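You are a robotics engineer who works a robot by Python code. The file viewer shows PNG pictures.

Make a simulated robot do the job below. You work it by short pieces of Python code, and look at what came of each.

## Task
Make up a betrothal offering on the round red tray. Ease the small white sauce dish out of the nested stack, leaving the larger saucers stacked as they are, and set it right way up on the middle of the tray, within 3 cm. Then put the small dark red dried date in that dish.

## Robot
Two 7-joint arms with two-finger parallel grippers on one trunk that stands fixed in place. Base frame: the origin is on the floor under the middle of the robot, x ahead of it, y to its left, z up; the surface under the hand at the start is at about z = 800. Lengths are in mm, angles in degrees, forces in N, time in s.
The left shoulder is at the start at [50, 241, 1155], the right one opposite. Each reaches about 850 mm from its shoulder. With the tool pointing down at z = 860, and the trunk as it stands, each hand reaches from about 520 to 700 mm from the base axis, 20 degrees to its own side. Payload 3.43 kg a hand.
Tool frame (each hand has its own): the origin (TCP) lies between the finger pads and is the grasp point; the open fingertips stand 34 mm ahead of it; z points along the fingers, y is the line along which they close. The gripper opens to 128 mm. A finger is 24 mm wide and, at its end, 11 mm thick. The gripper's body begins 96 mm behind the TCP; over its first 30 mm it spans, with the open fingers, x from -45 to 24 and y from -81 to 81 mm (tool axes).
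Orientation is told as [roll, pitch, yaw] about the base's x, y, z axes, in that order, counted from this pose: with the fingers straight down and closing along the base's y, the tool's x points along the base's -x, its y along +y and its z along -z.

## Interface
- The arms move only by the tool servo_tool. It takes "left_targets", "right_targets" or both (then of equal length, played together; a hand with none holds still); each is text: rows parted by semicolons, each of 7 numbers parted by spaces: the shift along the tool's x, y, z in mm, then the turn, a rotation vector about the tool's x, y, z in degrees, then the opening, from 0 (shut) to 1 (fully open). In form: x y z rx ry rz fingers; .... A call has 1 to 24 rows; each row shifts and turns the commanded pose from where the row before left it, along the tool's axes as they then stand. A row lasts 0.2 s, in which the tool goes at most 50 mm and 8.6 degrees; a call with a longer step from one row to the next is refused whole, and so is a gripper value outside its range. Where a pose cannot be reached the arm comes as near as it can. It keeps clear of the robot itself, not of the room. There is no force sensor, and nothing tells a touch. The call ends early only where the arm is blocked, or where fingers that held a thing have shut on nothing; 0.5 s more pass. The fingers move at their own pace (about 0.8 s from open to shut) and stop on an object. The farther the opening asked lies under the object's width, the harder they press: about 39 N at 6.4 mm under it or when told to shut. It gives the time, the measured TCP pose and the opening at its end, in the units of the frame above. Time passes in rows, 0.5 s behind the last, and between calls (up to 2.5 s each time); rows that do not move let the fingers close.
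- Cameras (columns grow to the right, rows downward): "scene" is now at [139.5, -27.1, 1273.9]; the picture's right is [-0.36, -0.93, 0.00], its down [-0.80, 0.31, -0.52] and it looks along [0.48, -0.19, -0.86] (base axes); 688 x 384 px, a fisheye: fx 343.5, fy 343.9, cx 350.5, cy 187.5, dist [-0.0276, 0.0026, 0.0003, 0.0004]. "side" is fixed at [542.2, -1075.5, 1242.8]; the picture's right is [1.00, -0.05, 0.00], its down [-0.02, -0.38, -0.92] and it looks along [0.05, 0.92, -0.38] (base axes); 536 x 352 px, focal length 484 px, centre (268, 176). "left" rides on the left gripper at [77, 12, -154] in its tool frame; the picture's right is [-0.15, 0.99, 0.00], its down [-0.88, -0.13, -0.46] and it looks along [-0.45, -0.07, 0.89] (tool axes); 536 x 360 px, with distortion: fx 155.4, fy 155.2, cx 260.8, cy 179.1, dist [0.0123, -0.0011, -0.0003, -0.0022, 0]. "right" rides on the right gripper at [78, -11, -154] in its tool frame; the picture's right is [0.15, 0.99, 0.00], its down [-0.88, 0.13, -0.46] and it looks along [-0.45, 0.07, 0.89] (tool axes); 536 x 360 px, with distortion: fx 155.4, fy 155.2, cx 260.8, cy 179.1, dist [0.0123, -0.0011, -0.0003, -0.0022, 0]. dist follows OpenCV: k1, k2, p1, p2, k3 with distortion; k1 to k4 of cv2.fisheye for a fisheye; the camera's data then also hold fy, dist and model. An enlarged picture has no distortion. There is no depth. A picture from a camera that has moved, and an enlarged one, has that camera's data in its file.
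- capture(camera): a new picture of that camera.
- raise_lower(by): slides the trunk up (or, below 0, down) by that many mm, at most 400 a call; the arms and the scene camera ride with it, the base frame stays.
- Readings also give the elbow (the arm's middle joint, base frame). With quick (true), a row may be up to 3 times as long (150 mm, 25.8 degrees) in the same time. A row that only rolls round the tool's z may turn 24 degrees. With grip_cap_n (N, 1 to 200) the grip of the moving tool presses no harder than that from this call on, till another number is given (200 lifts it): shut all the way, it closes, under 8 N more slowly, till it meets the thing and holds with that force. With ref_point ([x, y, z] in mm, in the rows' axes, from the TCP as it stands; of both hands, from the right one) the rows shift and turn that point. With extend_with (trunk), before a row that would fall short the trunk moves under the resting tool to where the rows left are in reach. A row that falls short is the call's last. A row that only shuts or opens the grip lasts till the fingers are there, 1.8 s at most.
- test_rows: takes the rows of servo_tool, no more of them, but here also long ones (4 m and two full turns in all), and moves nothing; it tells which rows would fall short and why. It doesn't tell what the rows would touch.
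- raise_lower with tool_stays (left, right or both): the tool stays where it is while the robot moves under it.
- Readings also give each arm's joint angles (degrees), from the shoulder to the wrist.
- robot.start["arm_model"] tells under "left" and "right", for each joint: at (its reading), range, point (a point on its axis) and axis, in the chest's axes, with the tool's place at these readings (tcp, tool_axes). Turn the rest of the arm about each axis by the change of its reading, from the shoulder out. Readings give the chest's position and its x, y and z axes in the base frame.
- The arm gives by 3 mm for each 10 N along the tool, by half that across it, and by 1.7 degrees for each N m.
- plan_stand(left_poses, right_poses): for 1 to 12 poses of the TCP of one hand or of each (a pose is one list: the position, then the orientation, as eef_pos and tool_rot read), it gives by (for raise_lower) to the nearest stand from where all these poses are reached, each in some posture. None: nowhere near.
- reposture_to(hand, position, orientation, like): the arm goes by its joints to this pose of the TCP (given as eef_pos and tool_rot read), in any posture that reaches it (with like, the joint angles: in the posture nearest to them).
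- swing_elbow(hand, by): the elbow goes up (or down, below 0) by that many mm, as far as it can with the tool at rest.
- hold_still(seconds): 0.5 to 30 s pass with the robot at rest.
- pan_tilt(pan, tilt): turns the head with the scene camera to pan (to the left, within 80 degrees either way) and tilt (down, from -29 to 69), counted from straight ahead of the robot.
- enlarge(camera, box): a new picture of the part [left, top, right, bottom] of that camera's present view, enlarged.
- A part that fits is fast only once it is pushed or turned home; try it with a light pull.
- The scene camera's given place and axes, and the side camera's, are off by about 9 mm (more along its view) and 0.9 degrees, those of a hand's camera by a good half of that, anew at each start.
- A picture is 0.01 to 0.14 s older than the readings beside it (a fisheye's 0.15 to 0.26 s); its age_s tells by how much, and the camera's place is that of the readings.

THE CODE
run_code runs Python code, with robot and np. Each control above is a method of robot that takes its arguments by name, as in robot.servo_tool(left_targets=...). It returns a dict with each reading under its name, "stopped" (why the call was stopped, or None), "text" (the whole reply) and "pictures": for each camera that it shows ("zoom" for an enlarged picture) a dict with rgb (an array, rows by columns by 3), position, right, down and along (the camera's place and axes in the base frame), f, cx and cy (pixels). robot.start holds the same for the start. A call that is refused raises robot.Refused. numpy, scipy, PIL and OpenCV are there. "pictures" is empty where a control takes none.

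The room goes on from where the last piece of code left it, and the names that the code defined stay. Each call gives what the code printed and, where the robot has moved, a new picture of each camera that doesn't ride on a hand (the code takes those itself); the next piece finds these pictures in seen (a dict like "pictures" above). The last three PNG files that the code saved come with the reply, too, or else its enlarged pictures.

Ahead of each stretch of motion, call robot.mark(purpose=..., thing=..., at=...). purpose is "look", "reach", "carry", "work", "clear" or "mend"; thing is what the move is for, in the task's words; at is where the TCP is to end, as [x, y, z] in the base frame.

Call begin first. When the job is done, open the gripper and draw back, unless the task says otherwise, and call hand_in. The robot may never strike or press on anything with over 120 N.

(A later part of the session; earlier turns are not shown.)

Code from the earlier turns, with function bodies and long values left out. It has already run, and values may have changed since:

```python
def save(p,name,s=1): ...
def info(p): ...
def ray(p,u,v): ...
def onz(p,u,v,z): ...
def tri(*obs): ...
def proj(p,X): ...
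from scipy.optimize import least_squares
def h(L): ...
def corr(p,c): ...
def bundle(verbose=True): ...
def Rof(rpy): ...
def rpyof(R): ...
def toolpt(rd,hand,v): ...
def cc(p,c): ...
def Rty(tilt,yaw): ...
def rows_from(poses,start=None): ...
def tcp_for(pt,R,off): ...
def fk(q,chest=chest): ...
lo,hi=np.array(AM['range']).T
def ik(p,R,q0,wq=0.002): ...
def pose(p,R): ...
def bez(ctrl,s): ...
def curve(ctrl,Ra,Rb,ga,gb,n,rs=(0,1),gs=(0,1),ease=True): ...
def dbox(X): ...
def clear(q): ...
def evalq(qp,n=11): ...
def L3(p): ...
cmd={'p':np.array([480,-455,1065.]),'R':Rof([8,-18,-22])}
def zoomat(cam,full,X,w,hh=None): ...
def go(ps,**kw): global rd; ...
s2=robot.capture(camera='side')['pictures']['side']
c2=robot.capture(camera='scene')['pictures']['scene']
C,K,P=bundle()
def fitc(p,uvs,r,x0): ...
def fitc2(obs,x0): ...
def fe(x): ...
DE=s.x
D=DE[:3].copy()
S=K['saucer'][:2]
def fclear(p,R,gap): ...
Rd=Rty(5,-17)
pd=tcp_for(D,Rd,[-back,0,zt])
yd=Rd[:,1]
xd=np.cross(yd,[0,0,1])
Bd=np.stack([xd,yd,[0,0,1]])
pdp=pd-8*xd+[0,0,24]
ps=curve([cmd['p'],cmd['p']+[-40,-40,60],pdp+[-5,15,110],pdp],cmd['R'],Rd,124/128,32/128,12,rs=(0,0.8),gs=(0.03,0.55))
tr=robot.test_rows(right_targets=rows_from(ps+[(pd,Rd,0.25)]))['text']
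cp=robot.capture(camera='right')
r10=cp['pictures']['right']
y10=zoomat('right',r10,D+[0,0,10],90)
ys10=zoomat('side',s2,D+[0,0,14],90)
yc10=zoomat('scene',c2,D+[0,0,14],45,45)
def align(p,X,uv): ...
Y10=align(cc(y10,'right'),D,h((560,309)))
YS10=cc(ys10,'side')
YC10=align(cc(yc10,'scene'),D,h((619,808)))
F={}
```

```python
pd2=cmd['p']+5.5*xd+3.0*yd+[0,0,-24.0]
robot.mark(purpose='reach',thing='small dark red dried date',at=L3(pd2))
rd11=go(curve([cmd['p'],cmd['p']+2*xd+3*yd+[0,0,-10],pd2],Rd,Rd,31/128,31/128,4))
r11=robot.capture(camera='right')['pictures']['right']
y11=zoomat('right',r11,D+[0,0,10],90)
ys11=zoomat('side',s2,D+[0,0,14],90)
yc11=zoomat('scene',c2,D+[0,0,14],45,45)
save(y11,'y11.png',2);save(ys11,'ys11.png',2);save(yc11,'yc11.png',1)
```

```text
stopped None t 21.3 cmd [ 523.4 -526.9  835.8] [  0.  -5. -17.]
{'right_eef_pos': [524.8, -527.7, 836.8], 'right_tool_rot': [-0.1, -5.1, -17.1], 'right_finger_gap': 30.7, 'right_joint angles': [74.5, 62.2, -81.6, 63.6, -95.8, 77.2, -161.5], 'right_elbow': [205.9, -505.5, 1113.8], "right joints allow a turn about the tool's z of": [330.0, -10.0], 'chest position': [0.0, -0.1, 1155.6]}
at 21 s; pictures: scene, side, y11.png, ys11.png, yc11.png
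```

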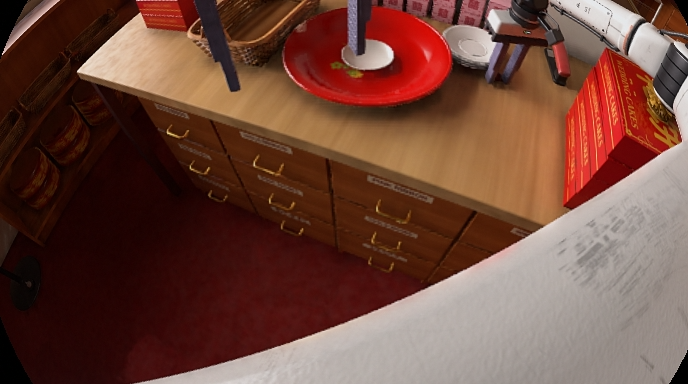

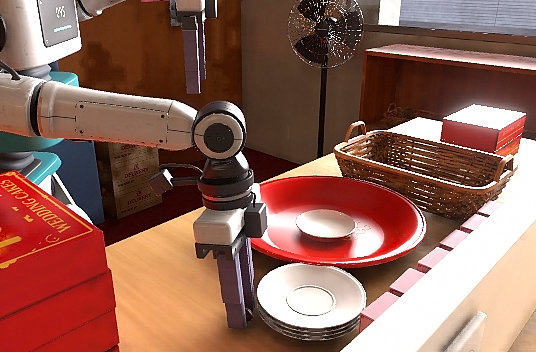

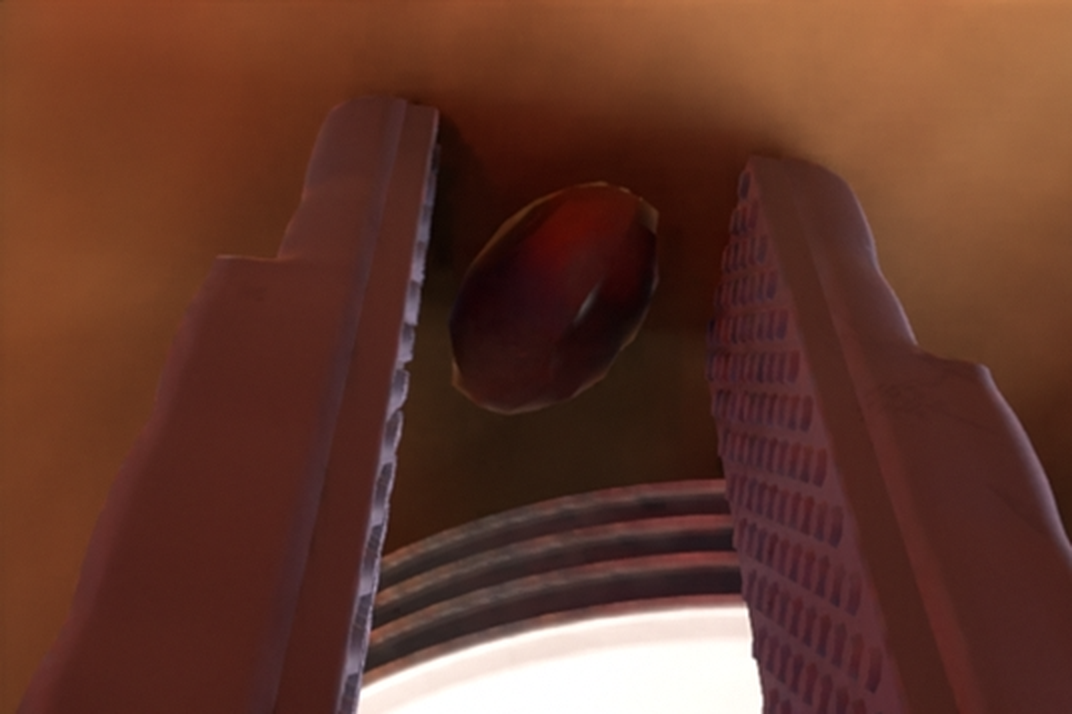

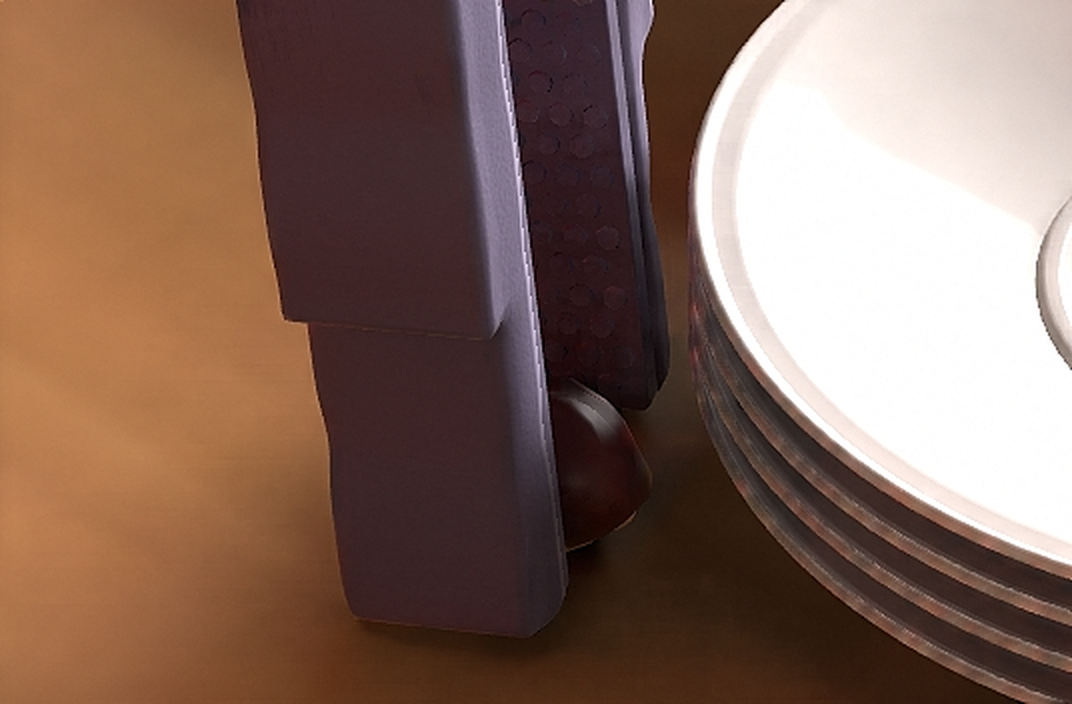

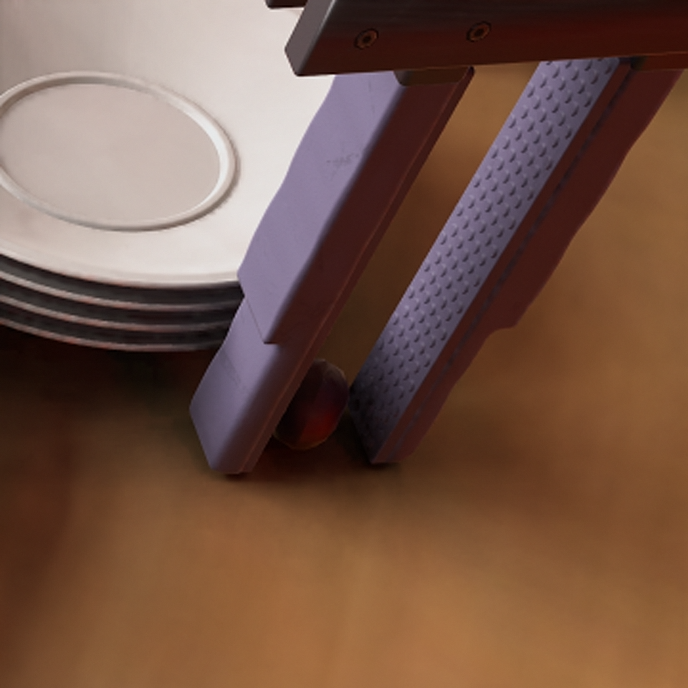

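```python
pd3=cmd['p']+1.2*xd-0.4*yd+[0,0,-0.5]
robot.mark(purpose='reach',thing='small dark red dried date',at=L3(pd3))
rd12=go([(pd3,Rd,0),(pd3,Rd,0)],grip_cap_n=10)
y12=zoomat('right',r11,D+[0,0,10],90)
ys12=zoomat('side',s2,D+[0,0,14],90)
yc12=zoomat('scene',c2,[678,-284,820],80,70)
save(y12,'y12.png',2);save(ys12,'ys12.png',2);save(yc12,'yc12.png',1)
```

```text
stopped None t 22.1 cmd [ 524.4 -527.7  835.3] [  0.  -5. -17.]
{'right_eef_pos': [523.7, -527.6, 835.0], 'right_tool_rot': [-0.1, -5.1, -17.1], 'right_finger_gap': 21.4, 'right_joint angles': [74.3, 62.2, -81.6, 63.5, -95.8, 77.1, -161.5], 'right_elbow': [206.4, -506.0, 1112.9], "right joints allow a turn about the tool's z of": [330.0, -10.0], 'chest position': [0.0, -0.1, 1155.6]}
at 22 s; pictures: scene, side, y12.png, ys12.png, yc12.png
```

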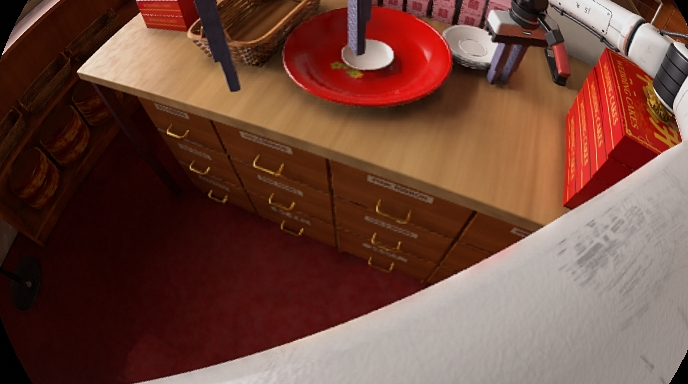

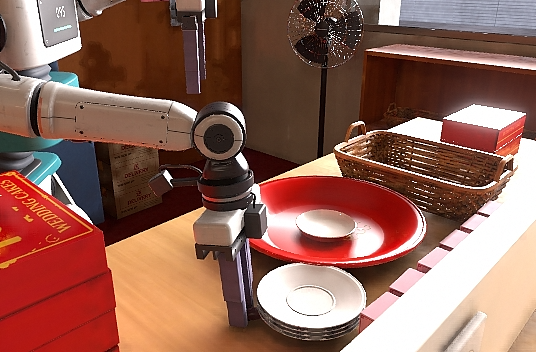

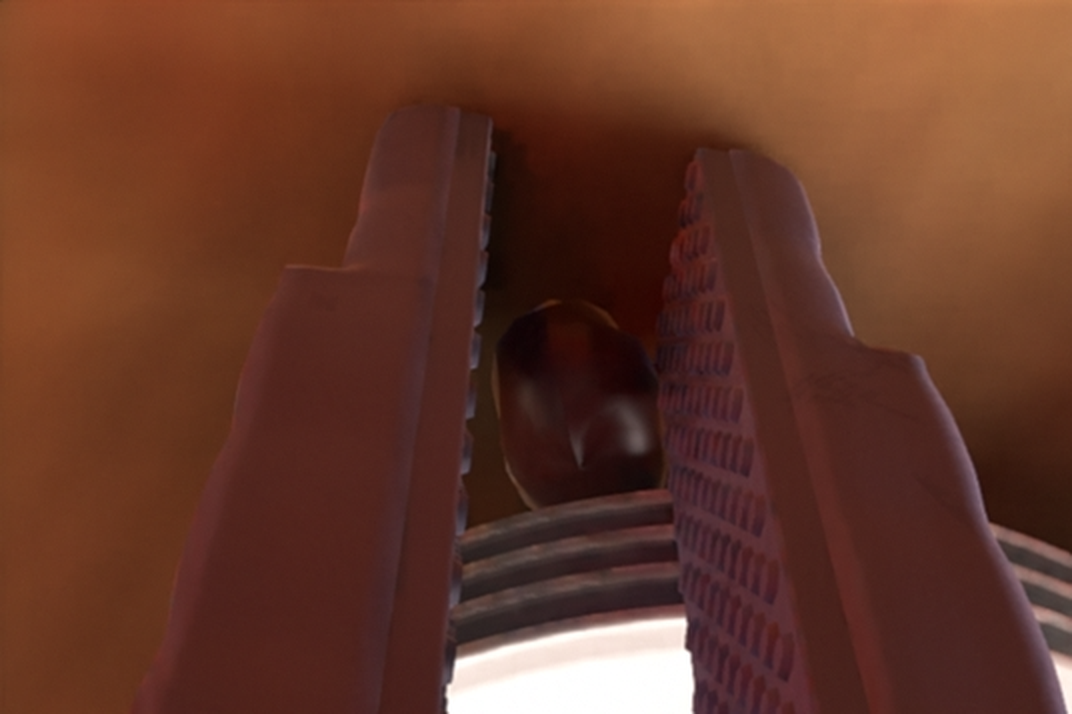

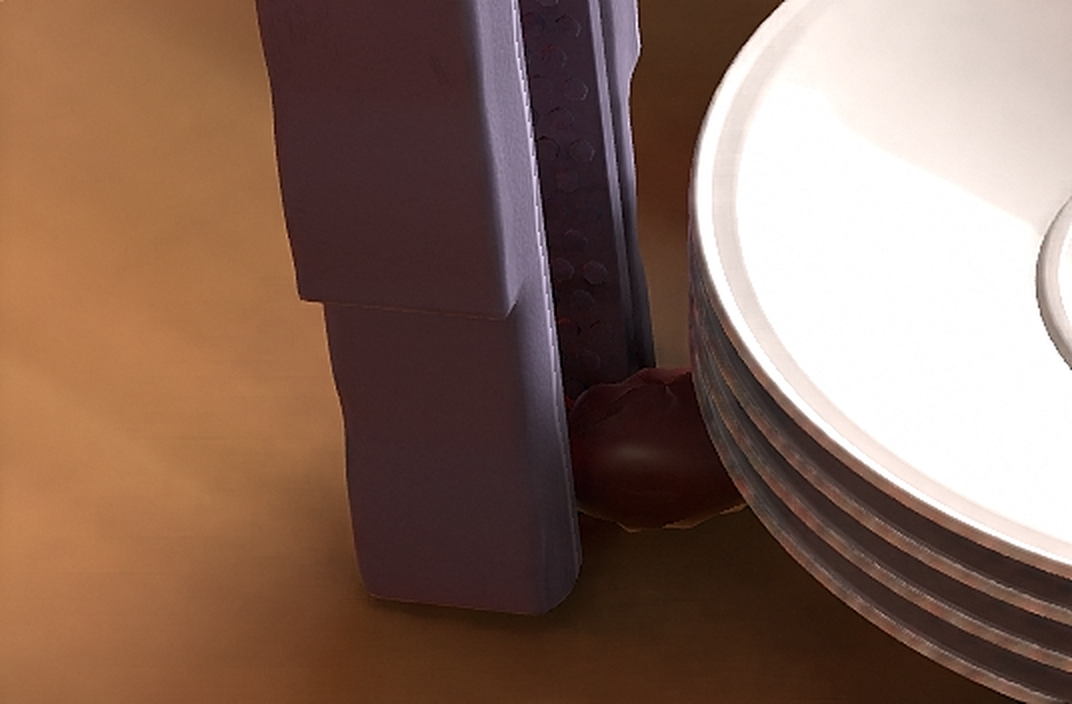

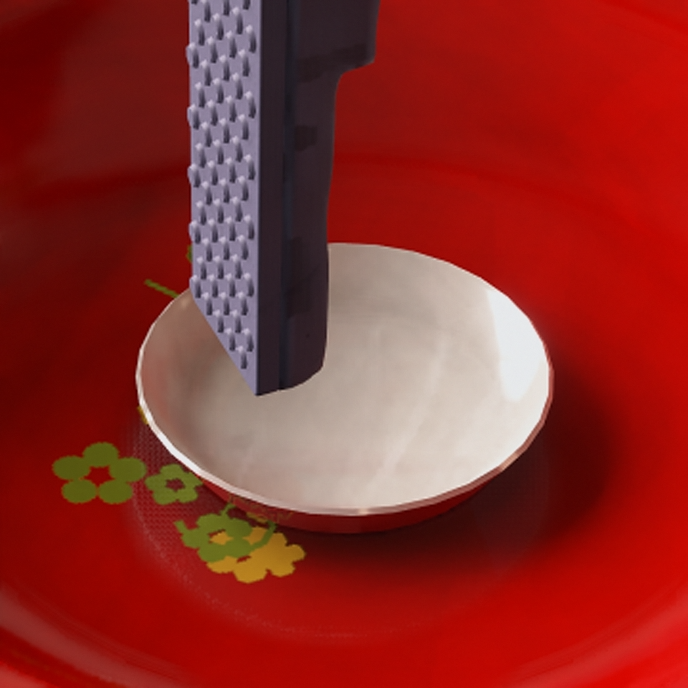

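```python
y13=zoomat('right',r11,D+[0,0,10],90)
ys13=zoomat('side',s2,D+[0,0,14],90)
yc13=zoomat('scene',c2,D+[0,0,14],45,45)
save(y13,'y13.png',2);save(ys13,'ys13.png',2);save(yc13,'yc13.png',2)
```

```text
at 22 s; pictures: y13.png, ys13.png, yc13.png
```

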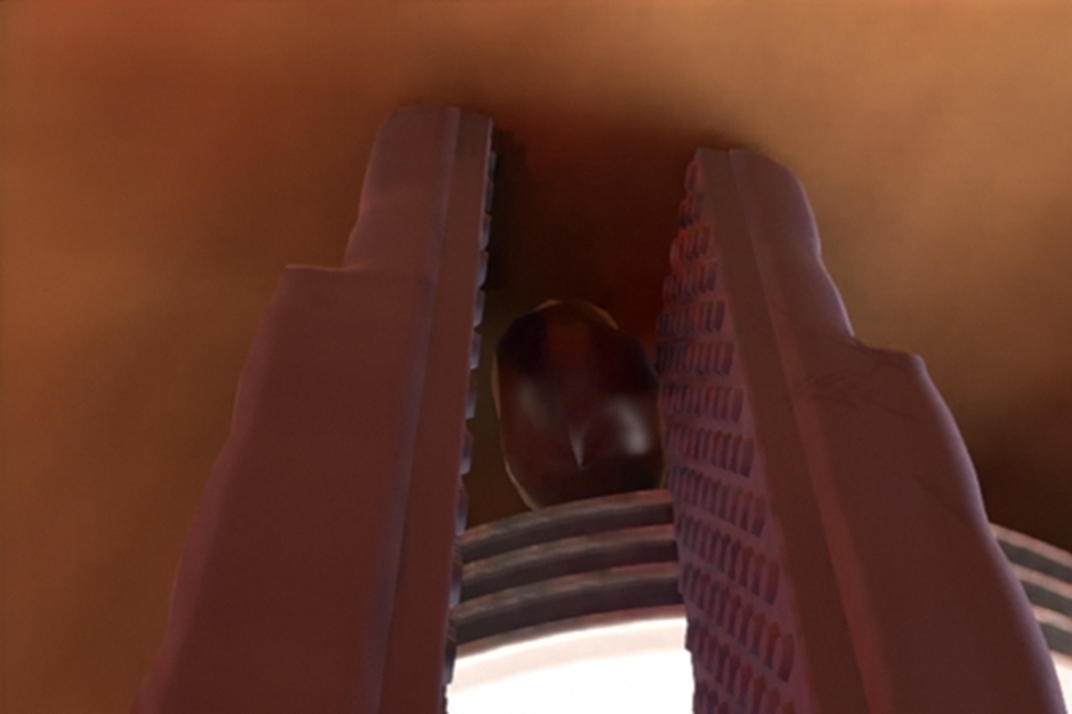

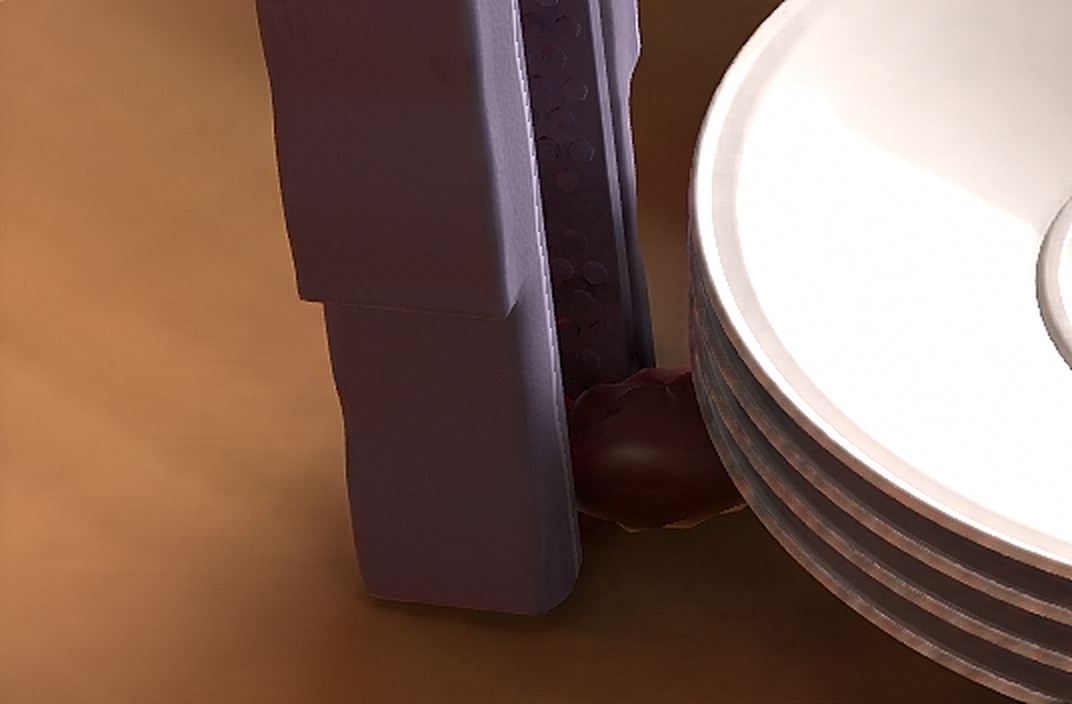

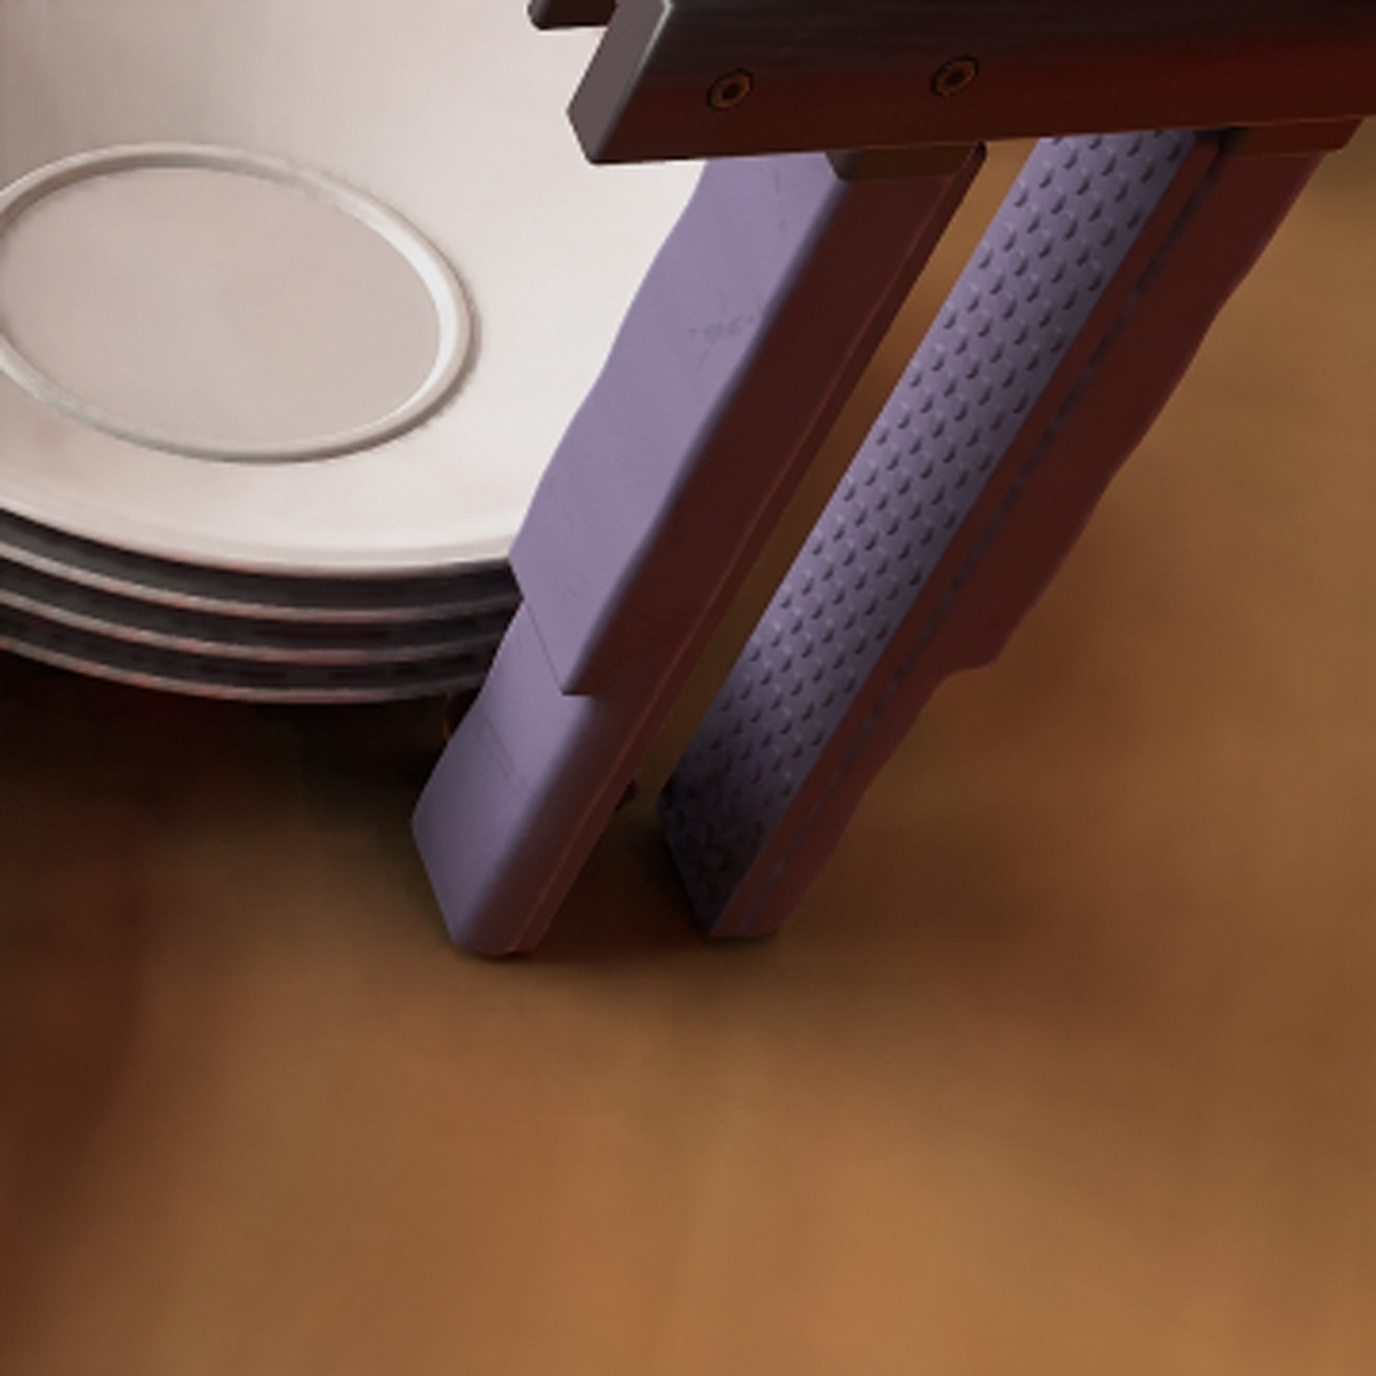

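```python
Y13,YS13,YC13=cc(y13,'right'),cc(ys13,'side'),cc(yc13,'scene')
# tie the hand picture to the saucer rim and to the fingertip seen by the fixed cameras
Lf13,e=tri((YC13,*h((658,805))),(YS13,*h((581,567))));print('Lf',Lf13,e,proj(Y13,Lf13)*2)
print('rim',[np.linalg.norm(onz(Y13,*h(uv),839.5)[:2]-S).round(1) for uv in [(460,652),(560,624),(680,611)]],[np.linalg.norm(onz(Y13,*h(uv),821)[:2]-S).round(1) for uv in [(470,527),(560,503),(665,489)]])
Y11=cc(y11,'right');print('date seen in y11',onz(Y11,*h((554,299)),D[2]),'true',D)
print('rim y11',[np.linalg.norm(onz(Y11,*h(uv),839.5)[:2]-S).round(1) for uv in [(370,675),(550,615),(735,598)]])
ap0=tri((Y10,*h((558,349))),(YS10,*h((543,393))))[0];print('apex before',ap0)
off=D-onz(Y11,*h((554,299)),D[2])
Y13=dict(Y13);Y13['position']=Y13['position']+off
ap1=tri((Y13,*h((580,467))),(YS13,*h((662,384))));print('apex now',ap1)
outl=[(Y13,h([(492,375),(497,340),(520,315),(555,299),(600,307),(625,333),(650,352),(503,455),(530,505)])),
(YS13,h([(575,402),(597,385),(645,368),(690,370),(580,512),(630,530),(690,528),(745,506)])),(YC13,h([(443,715),(448,740),(635,785)]))]
def f2(x): return np.r_[fe(np.r_[x[:3],DE[3:6],x[3],0,0,x[4:]]),x[6:]*0.7,(x[2]-D[2])*0.5]
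s=least_squares(f2,np.r_[543,-531,809.8,-8,np.zeros(6)]);print(s.x,np.std(s.fun));D2=s.x[:3].copy()
print('r',np.linalg.norm(D2[:2]-S),'radial',np.degrees(np.arctan2(*(S-D2[:2])[::-1])))
```

```text
Lf [ 534.4 -544.5  803.8] [np.float64(0.16551271764007575), np.float64(0.16551271763995254)] [[444.2 339. ]]
rim [np.float64(76.0), np.float64(76.5), np.float64(76.2)] [np.float64(77.2), np.float64(77.4), np.float64(77.4)]
date seen in y11 [ 528.8 -531.2  809.8] true [ 530.5 -532.2  809.8]
rim y11 [np.float64(75.9), np.float64(76.7), np.float64(76.6)]
apex before [ 530.5 -532.5  819.1]
apex now (array([ 544. , -531.7,  819.3]), [np.float64(0.07667249051841125), np.float64(0.07667249051838045)])
[ 544.7 -530.9  809.6    7.1    0.9    0.1    0.1   -0.1    0.3    0.1] 0.19579533124117512
r 77.79192984500189 radial 4.569926453516693
at 22 s; pictures: none, as the robot has not moved
```

```python
D2=np.array([544.3,-531.3,809.7]);ZT=800.7
def Rtyr(tilt,yaw,roll): return Rof([roll,-tilt,yaw])
qn=np.array(rd12['right_joint angles'])
for tilt in (10,13,16):
  for roll in (0,-3,-6):
    for yaw in (0,4):
        R=Rtyr(tilt,yaw,roll);p=tcp_for(D2,R,[-6.5,0,28])
        lo_=lo.copy();lo[6]=-200
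        q,e=ik(p,R,qn);lo[:]=lo_
        t=robot.test_rows(right_targets=rows_from([(p,R,0.2)]))['text'][:90]
        print(tilt,roll,yaw,q,t)
```

```text
10 0 0 [  72.9   64.5  -80.5   65.1  -94.1   71.5 -179.7] right hand would fall short: row 1 (row 1: joint 7 at its end (1 is at the shoulder); shor
10 0 4 [  72.8   64.4  -80.2   64.3  -93.3   71.6 -184.7] right hand would fall short: row 1 (row 1: joint 7 at its end (1 is at the shoulder); shor
10 -3 0 [  73.5   64.7  -81.7   67.8  -97.7   71.4 -175.9] every row is in reach
10 -3 4 [  73.3   64.8  -81.5   67.4  -96.8   71.1 -180.7] right hand would fall short: row 1 (row 1: joint 7 at its end (1 is at the shoulder); shor
10 -6 0 [  74.    64.6  -82.9   70.3 -101.3   71.6 -172.1] every row is in reach
10 -6 4 [  73.8   65.   -82.7   70.2 -100.5   71.  -176.8] right hand would fall short: row 1 (row 1: joint 7 at its end (1 is at the shoulder); shor
13 0 0 [  71.7   67.2  -80.4   69.1  -94.3   67.7 -178.3] right hand would fall short: row 1 (row 1: joint 7 at its end (1 is at the shoulder); shor
13 0 4 [  71.5   67.1  -80.    68.1  -93.1   67.8 -183.6] right hand would fall short: row 1 (row 1: joint 7 at its end (1 is at the shoulder); shor
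13 -3 0 [  72.3   67.3  -81.6   71.7  -98.2   67.7 -174.2] every row is in reach
13 -3 4 [  72.1   67.4  -81.3   71.1  -97.    67.4 -179.3] right hand would fall short: row 1 (row 1: joint 7 at its end (1 is at the shoulder); shor
13 -6 0 [  72.9   67.1  -82.6   74.1 -102.1   68.  -170.2] every row is in reach
13 -6 4 [  72.7   67.5  -82.4   73.8 -101.    67.4 -175.2] every row is in reach
16 0 0 [  70.5   69.7  -80.5   72.7  -94.6   63.7 -177. ] right hand would fall short: row 1 (row 1: joint 7 at its end (1 is at the shoulder); shor
16 0 4 [  70.3   69.7  -80.1   71.5  -93.    63.7 -182.6] right hand would fall short: row 1 (row 1: joint 7 at its end (1 is at the shoulder); shor
16 -3 0 [  71.2   69.7  -81.6   75.2  -98.9   63.8 -172.6] every row is in reach
16 -3 4 [  71.    69.9  -81.3   74.4  -97.3   63.5 -178.1] right hand would fall short: row 1 (row 1: joint 7 at its end (1 is at the shoulder); shor
16 -6 0 [  71.7   69.5  -82.6   77.5 -103.2   64.4 -168.3] every row is in reach
16 -6 4 [  71.5   69.9  -82.4   77.  -101.6   63.6 -173.6] every row is in reach
at 22 s; pictures: scene, side
```

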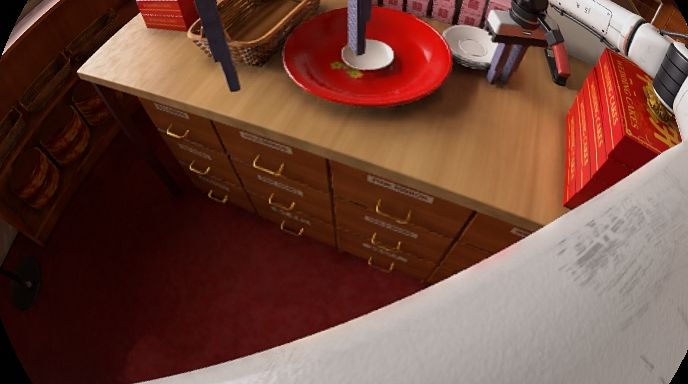

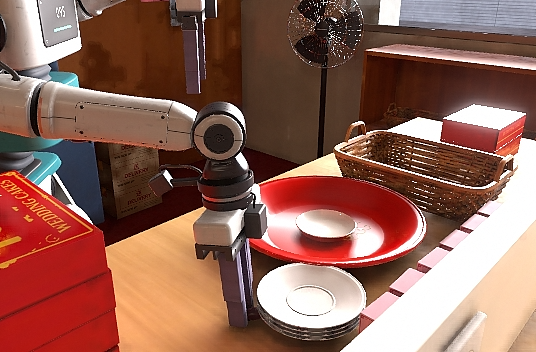

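```python
Re=Rof([-1.5,-13,-4.5]);ye=np.array([np.sin(np.radians(4.5)),np.cos(np.radians(4.5)),0]);xe=np.cross(ye,[0,0,1]);Be=np.stack([xe,ye,[0,0,1]])
def pose_e(edge,low,lat=0):
    # edge: far pad edge beyond the date centre at its height; low: z of the near tip corner
    zt=31.7-(D2[2]-low-24*np.sin(np.radians(13)))/np.cos(np.radians(13))
    return tcp_for(D2+edge*xe+lat*ye,Re,[-12,0,zt])
pA=pose_e(-13,803.5);pB=pose_e(4.3,802.2)
print(pA,pB,fclear(pB,Re,27),fclear(pB,Re,18))
tip=np.array([0,0,31.7]);t0_=cmd['p']+cmd['R']@tip;t1_=pA+Re@tip
ps=[(q-R@tip,R,g) for q,R,g in curve([t0_,t0_-7*xd+[0,0,3],t1_],cmd['R'],Re,27/128,27/128,4,rs=(0.1,1),ease=False)]
for p,R,g in ps: print(p,np.array(fclear(p,R,27)))
print(robot.test_rows(right_targets=rows_from(ps+[(pB,Re,0.2)]))['text'])
robot.mark(purpose='mend',thing='small dark red dried date',at=L3(pA))
rd14=go(ps)
r14=robot.capture(camera='right')['pictures']['right']
y14=zoomat('right',r14,D2+[-8,0,2],90)
ys14=zoomat('side',s2,D+[0,0,14],90)
yc14=zoomat('scene',c2,D+[0,0,14],45,45)
save(y14,'y14.png',2);save(ys14,'ys14.png',2);save(yc14,'yc14.png',2)
```

```text
[ 512.8 -528.   837.1] [ 530.4 -529.4  835.8] (np.float64(0.26206964567839675), np.float64(802.1069129083838)) (np.float64(0.17788560789459243), np.float64(802.2216900650676))
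[ 521.8 -527.   836.1] [  7.4 803.8]
[ 518.6 -526.5  836.7] [ 11.3 804. ]
[ 515.4 -526.5  837.2] [ 14.7 804. ]
[ 512.8 -528.   837.1] [ 16.9 803.4]
every row is in reach
stopped None t 23.5 cmd [ 512.8 -528.   837.1] [ -1.5 -13.   -4.5]
{'right_eef_pos': [512.4, -526.9, 837.4], 'right_tool_rot': [-1.6, -13.3, -4.7], 'right_finger_gap': 27.4, 'right_joint angles': [71.4, 71.1, -81.2, 77.5, -98.3, 67.4, -167.7], 'right_elbow': [164.5, -525.7, 1120.8], "right joints allow a turn about the tool's z of": [340.0, 0.0], 'chest position': [0.0, 0.0, 1155.6]}
at 23 s; pictures: scene, side, y14.png, ys14.png, yc14.png
```

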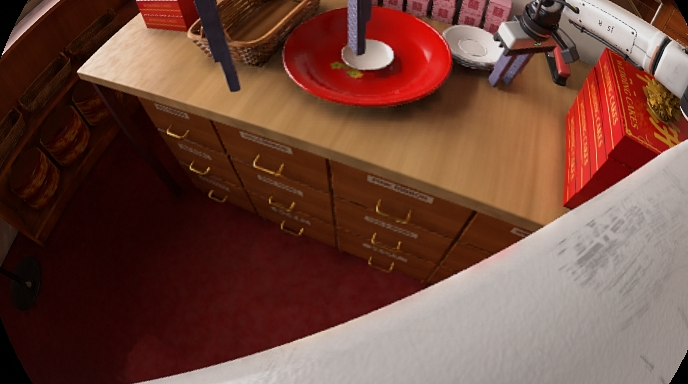

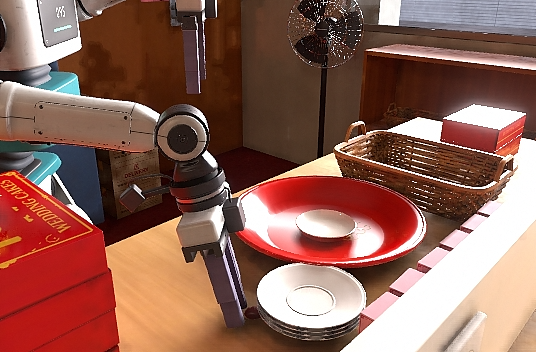

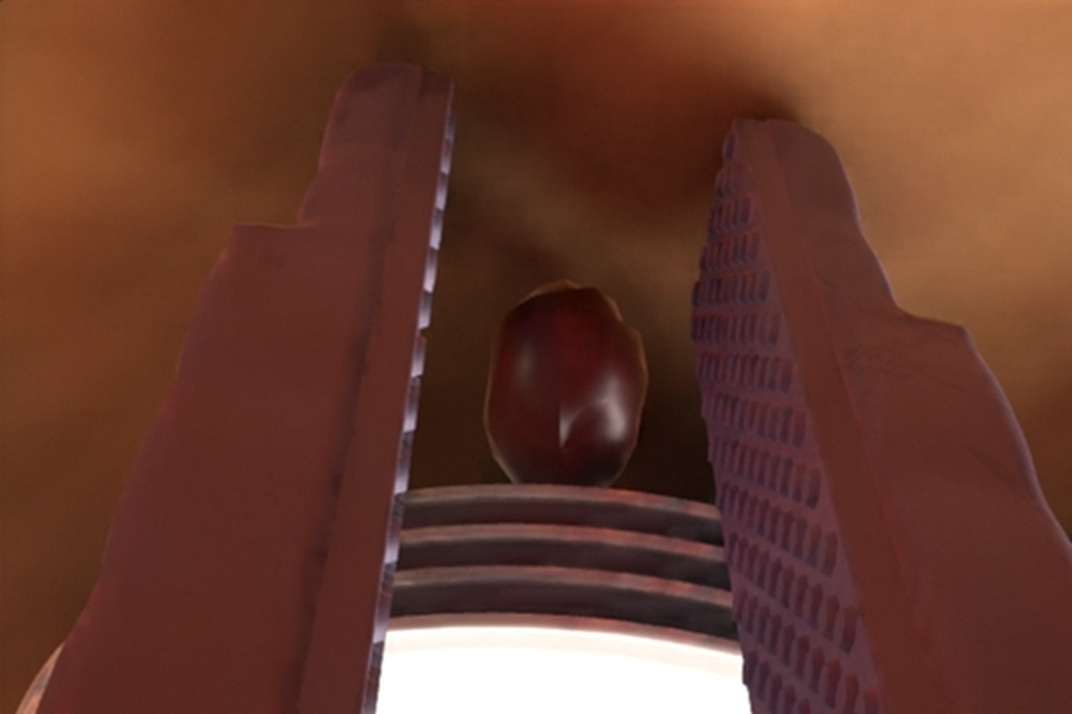

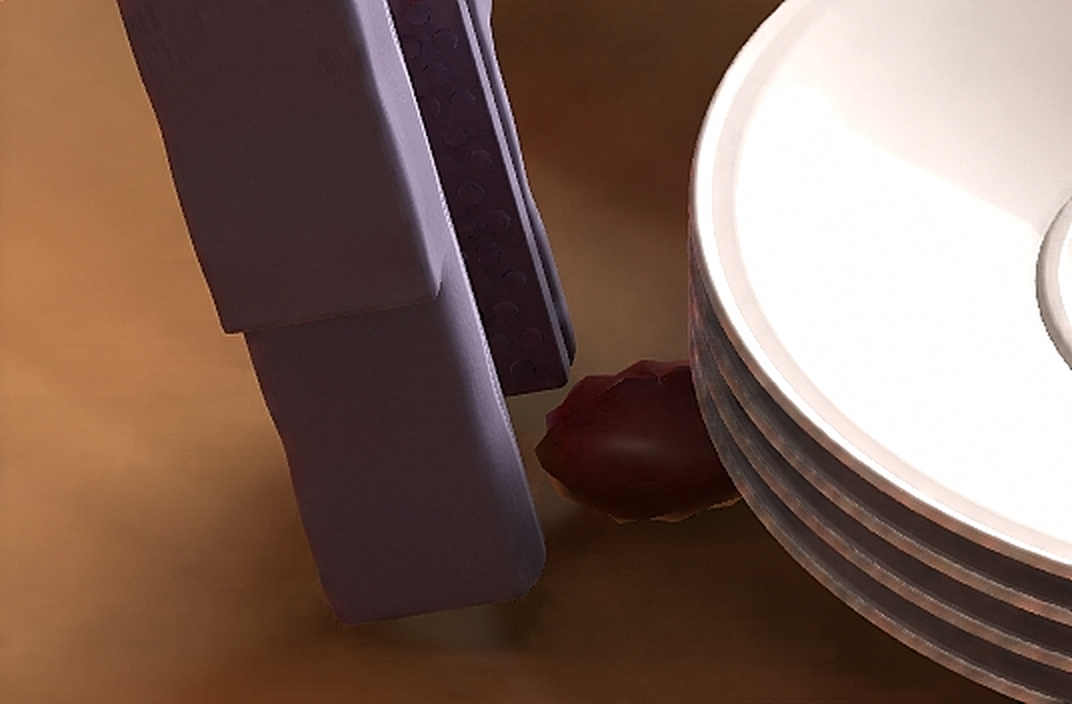

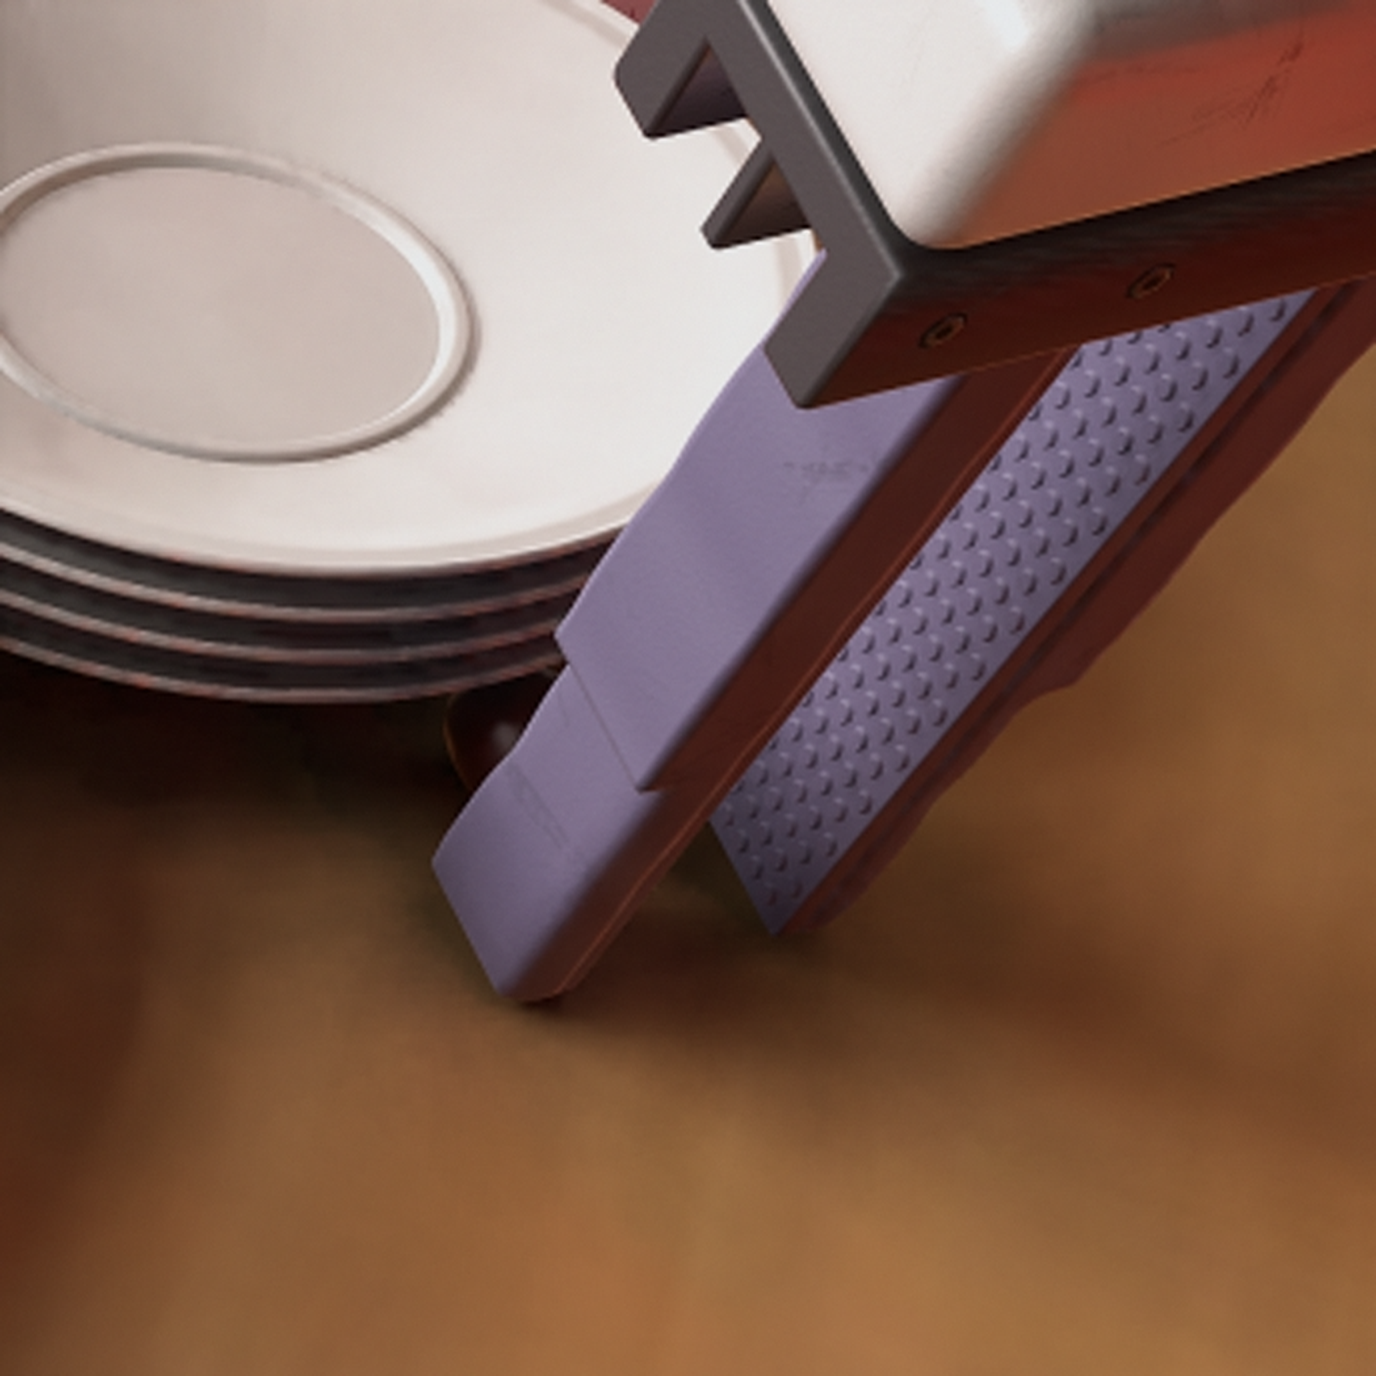

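```python
YS14=cc(ys14,'side');YC14=YC10
def fitpose(Yraw,pairs,rims):
    # small pose correction of a hand picture from points shared with fixed cameras, and from the saucer rims
    def f(x):
        Y=corr(Yraw,x);r=list(x[:3]/1.5)+list(x[3:]/0.4)
        for uv,(p,uv2) in pairs:
            o1,d1=ray(Y,*h(uv));o2,d2=ray(p,*h(uv2));n=np.cross(d1,d2);r.append((o1-o2)@n/np.linalg.norm(n)/0.4)
        for z,uvs in rims: r+=[(np.linalg.norm(onz(Y,*h(uv),z)[:2]-S)-74.7)/0.5 for uv in uvs]
        return r
    s=least_squares(f,np.zeros(6));print('corr',s.x,'res',s.fun[6:]);return corr(Yraw,s.x)
pairs=[((561,447),(YS14,(660,378))),((692,325),(YS14,(567,384))),((453,81),(YC14,(779,937))),((735,119),(YC14,(567,992)))]
Y14=fitpose(cc(y14,'right'),pairs,[(838.8,[(390,620),(520,614),(640,622),(740,642)]),(820.3,[(410,490),(520,484),(620,489),(715,505)])])
for nm,(uv,(p,uv2)) in zip(('apex','Rf','Ln','Rn'),pairs):
    X,e=tri((Y14,*h(uv)),(p,*h(uv2)));F[nm]=X;print(nm,X,'r',np.linalg.norm(X[:2]-S).round(1),'tool',Rof(rd14['right_tool_rot']).T@(X-np.array(rd14['right_eef_pos'])))
outl=[(Y14,h([(484,410),(492,345),(505,315),(540,288),(570,280),(600,289),(622,318),(642,337),(648,380),(637,440),(615,480),(510,480),(492,452)])),
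(YS14,h([(535,450),(547,415),(585,377),(642,360),(685,362),(560,490),(615,522),(680,522),(738,501)])),(YC14,h([(443,715),(448,750),(465,785)]))]
s=least_squares(f2,np.r_[543,-531,809.8,-8,np.zeros(6)]);print(s.x,np.std(s.fun));D3=s.x[:3].copy()
for k in ('apex','Rf','Ln','Rn'): print(k,Be@(F[k]-D3))
print('stack centre',Be@(np.r_[S,820]-D3))
```

```text
corr [-0.7  0.  -0.8 -0.2 -0.2  0.1] res [-1.   0.8 -1.2  0.1 -0.7 -0.4  0.1 -0.3  0.5  0.5  0.7  0.5]
apex [ 543.8 -529.7  818.5] r 78.7 tool [-26.3   0.5  25.6]
Rf [ 533.  -517.   808.3] r 89.6 tool [-12.5  12.5  32.6]
Ln [ 508.1 -544.3  802.9] r 115.8 tool [ 10.7 -16.8  33.4]
Rn [ 511.4 -514.9  800.6] r 111.3 tool [10.4 12.8 35. ]
[ 543.9 -529.4  809.7    1.9    0.6    0.2    0.2   -0.2    0.4    0.2] 0.18687099748480246
apex [-0.2 -0.3  8.8]
Rf [-11.9  11.5  -1.4]
Ln [-34.5 -17.7  -6.8]
Rn [-33.6  11.9  -9.1]
stack centre [77.7 10.8 10.3]
at 23 s; pictures: none, as the robot has not moved
```

```python
pB=cmd['p']+16.6*xe+2.7*ye+[0,0,-0.7]
ps=curve([cmd['p'],cmd['p']+5*xe+2.7*ye,pB],Re,Re,27/128,27/128,5)
print(robot.test_rows(right_targets=rows_from(ps))['text'])
robot.mark(purpose='mend',thing='small dark red dried date',at=L3(pB))
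rd15=go(ps)
r15=robot.capture(camera='right')['pictures']['right']
y15=zoomat('right',r15,D3+[-6,0,2],90)
ys15=zoomat('side',s2,D+[0,0,14],90)
yc15=zoomat('scene',c2,D+[0,0,14],45,45)
save(y15,'y15.png',2);save(ys15,'ys15.png',2);save(yc15,'yc15.png',2)
```

```text
every row is in reach
stopped None t 24.8 cmd [ 529.6 -526.6  836.4] [ -1.5 -13.   -4.5]
{'right_eef_pos': [529.5, -524.9, 836.8], 'right_tool_rot': [-1.3, -13.1, -4.6], 'right_finger_gap': 27.4, 'right_joint angles': [71.9, 67.7, -80.8, 72.8, -98.1, 68.1, -169.3], 'right_elbow': [181.6, -520.4, 1115.3], "right joints allow a turn about the tool's z of": [340.0, 0.0], 'chest position': [0.0, -0.1, 1155.6]}
at 25 s; pictures: scene, side, y15.png, ys15.png, yc15.png
```

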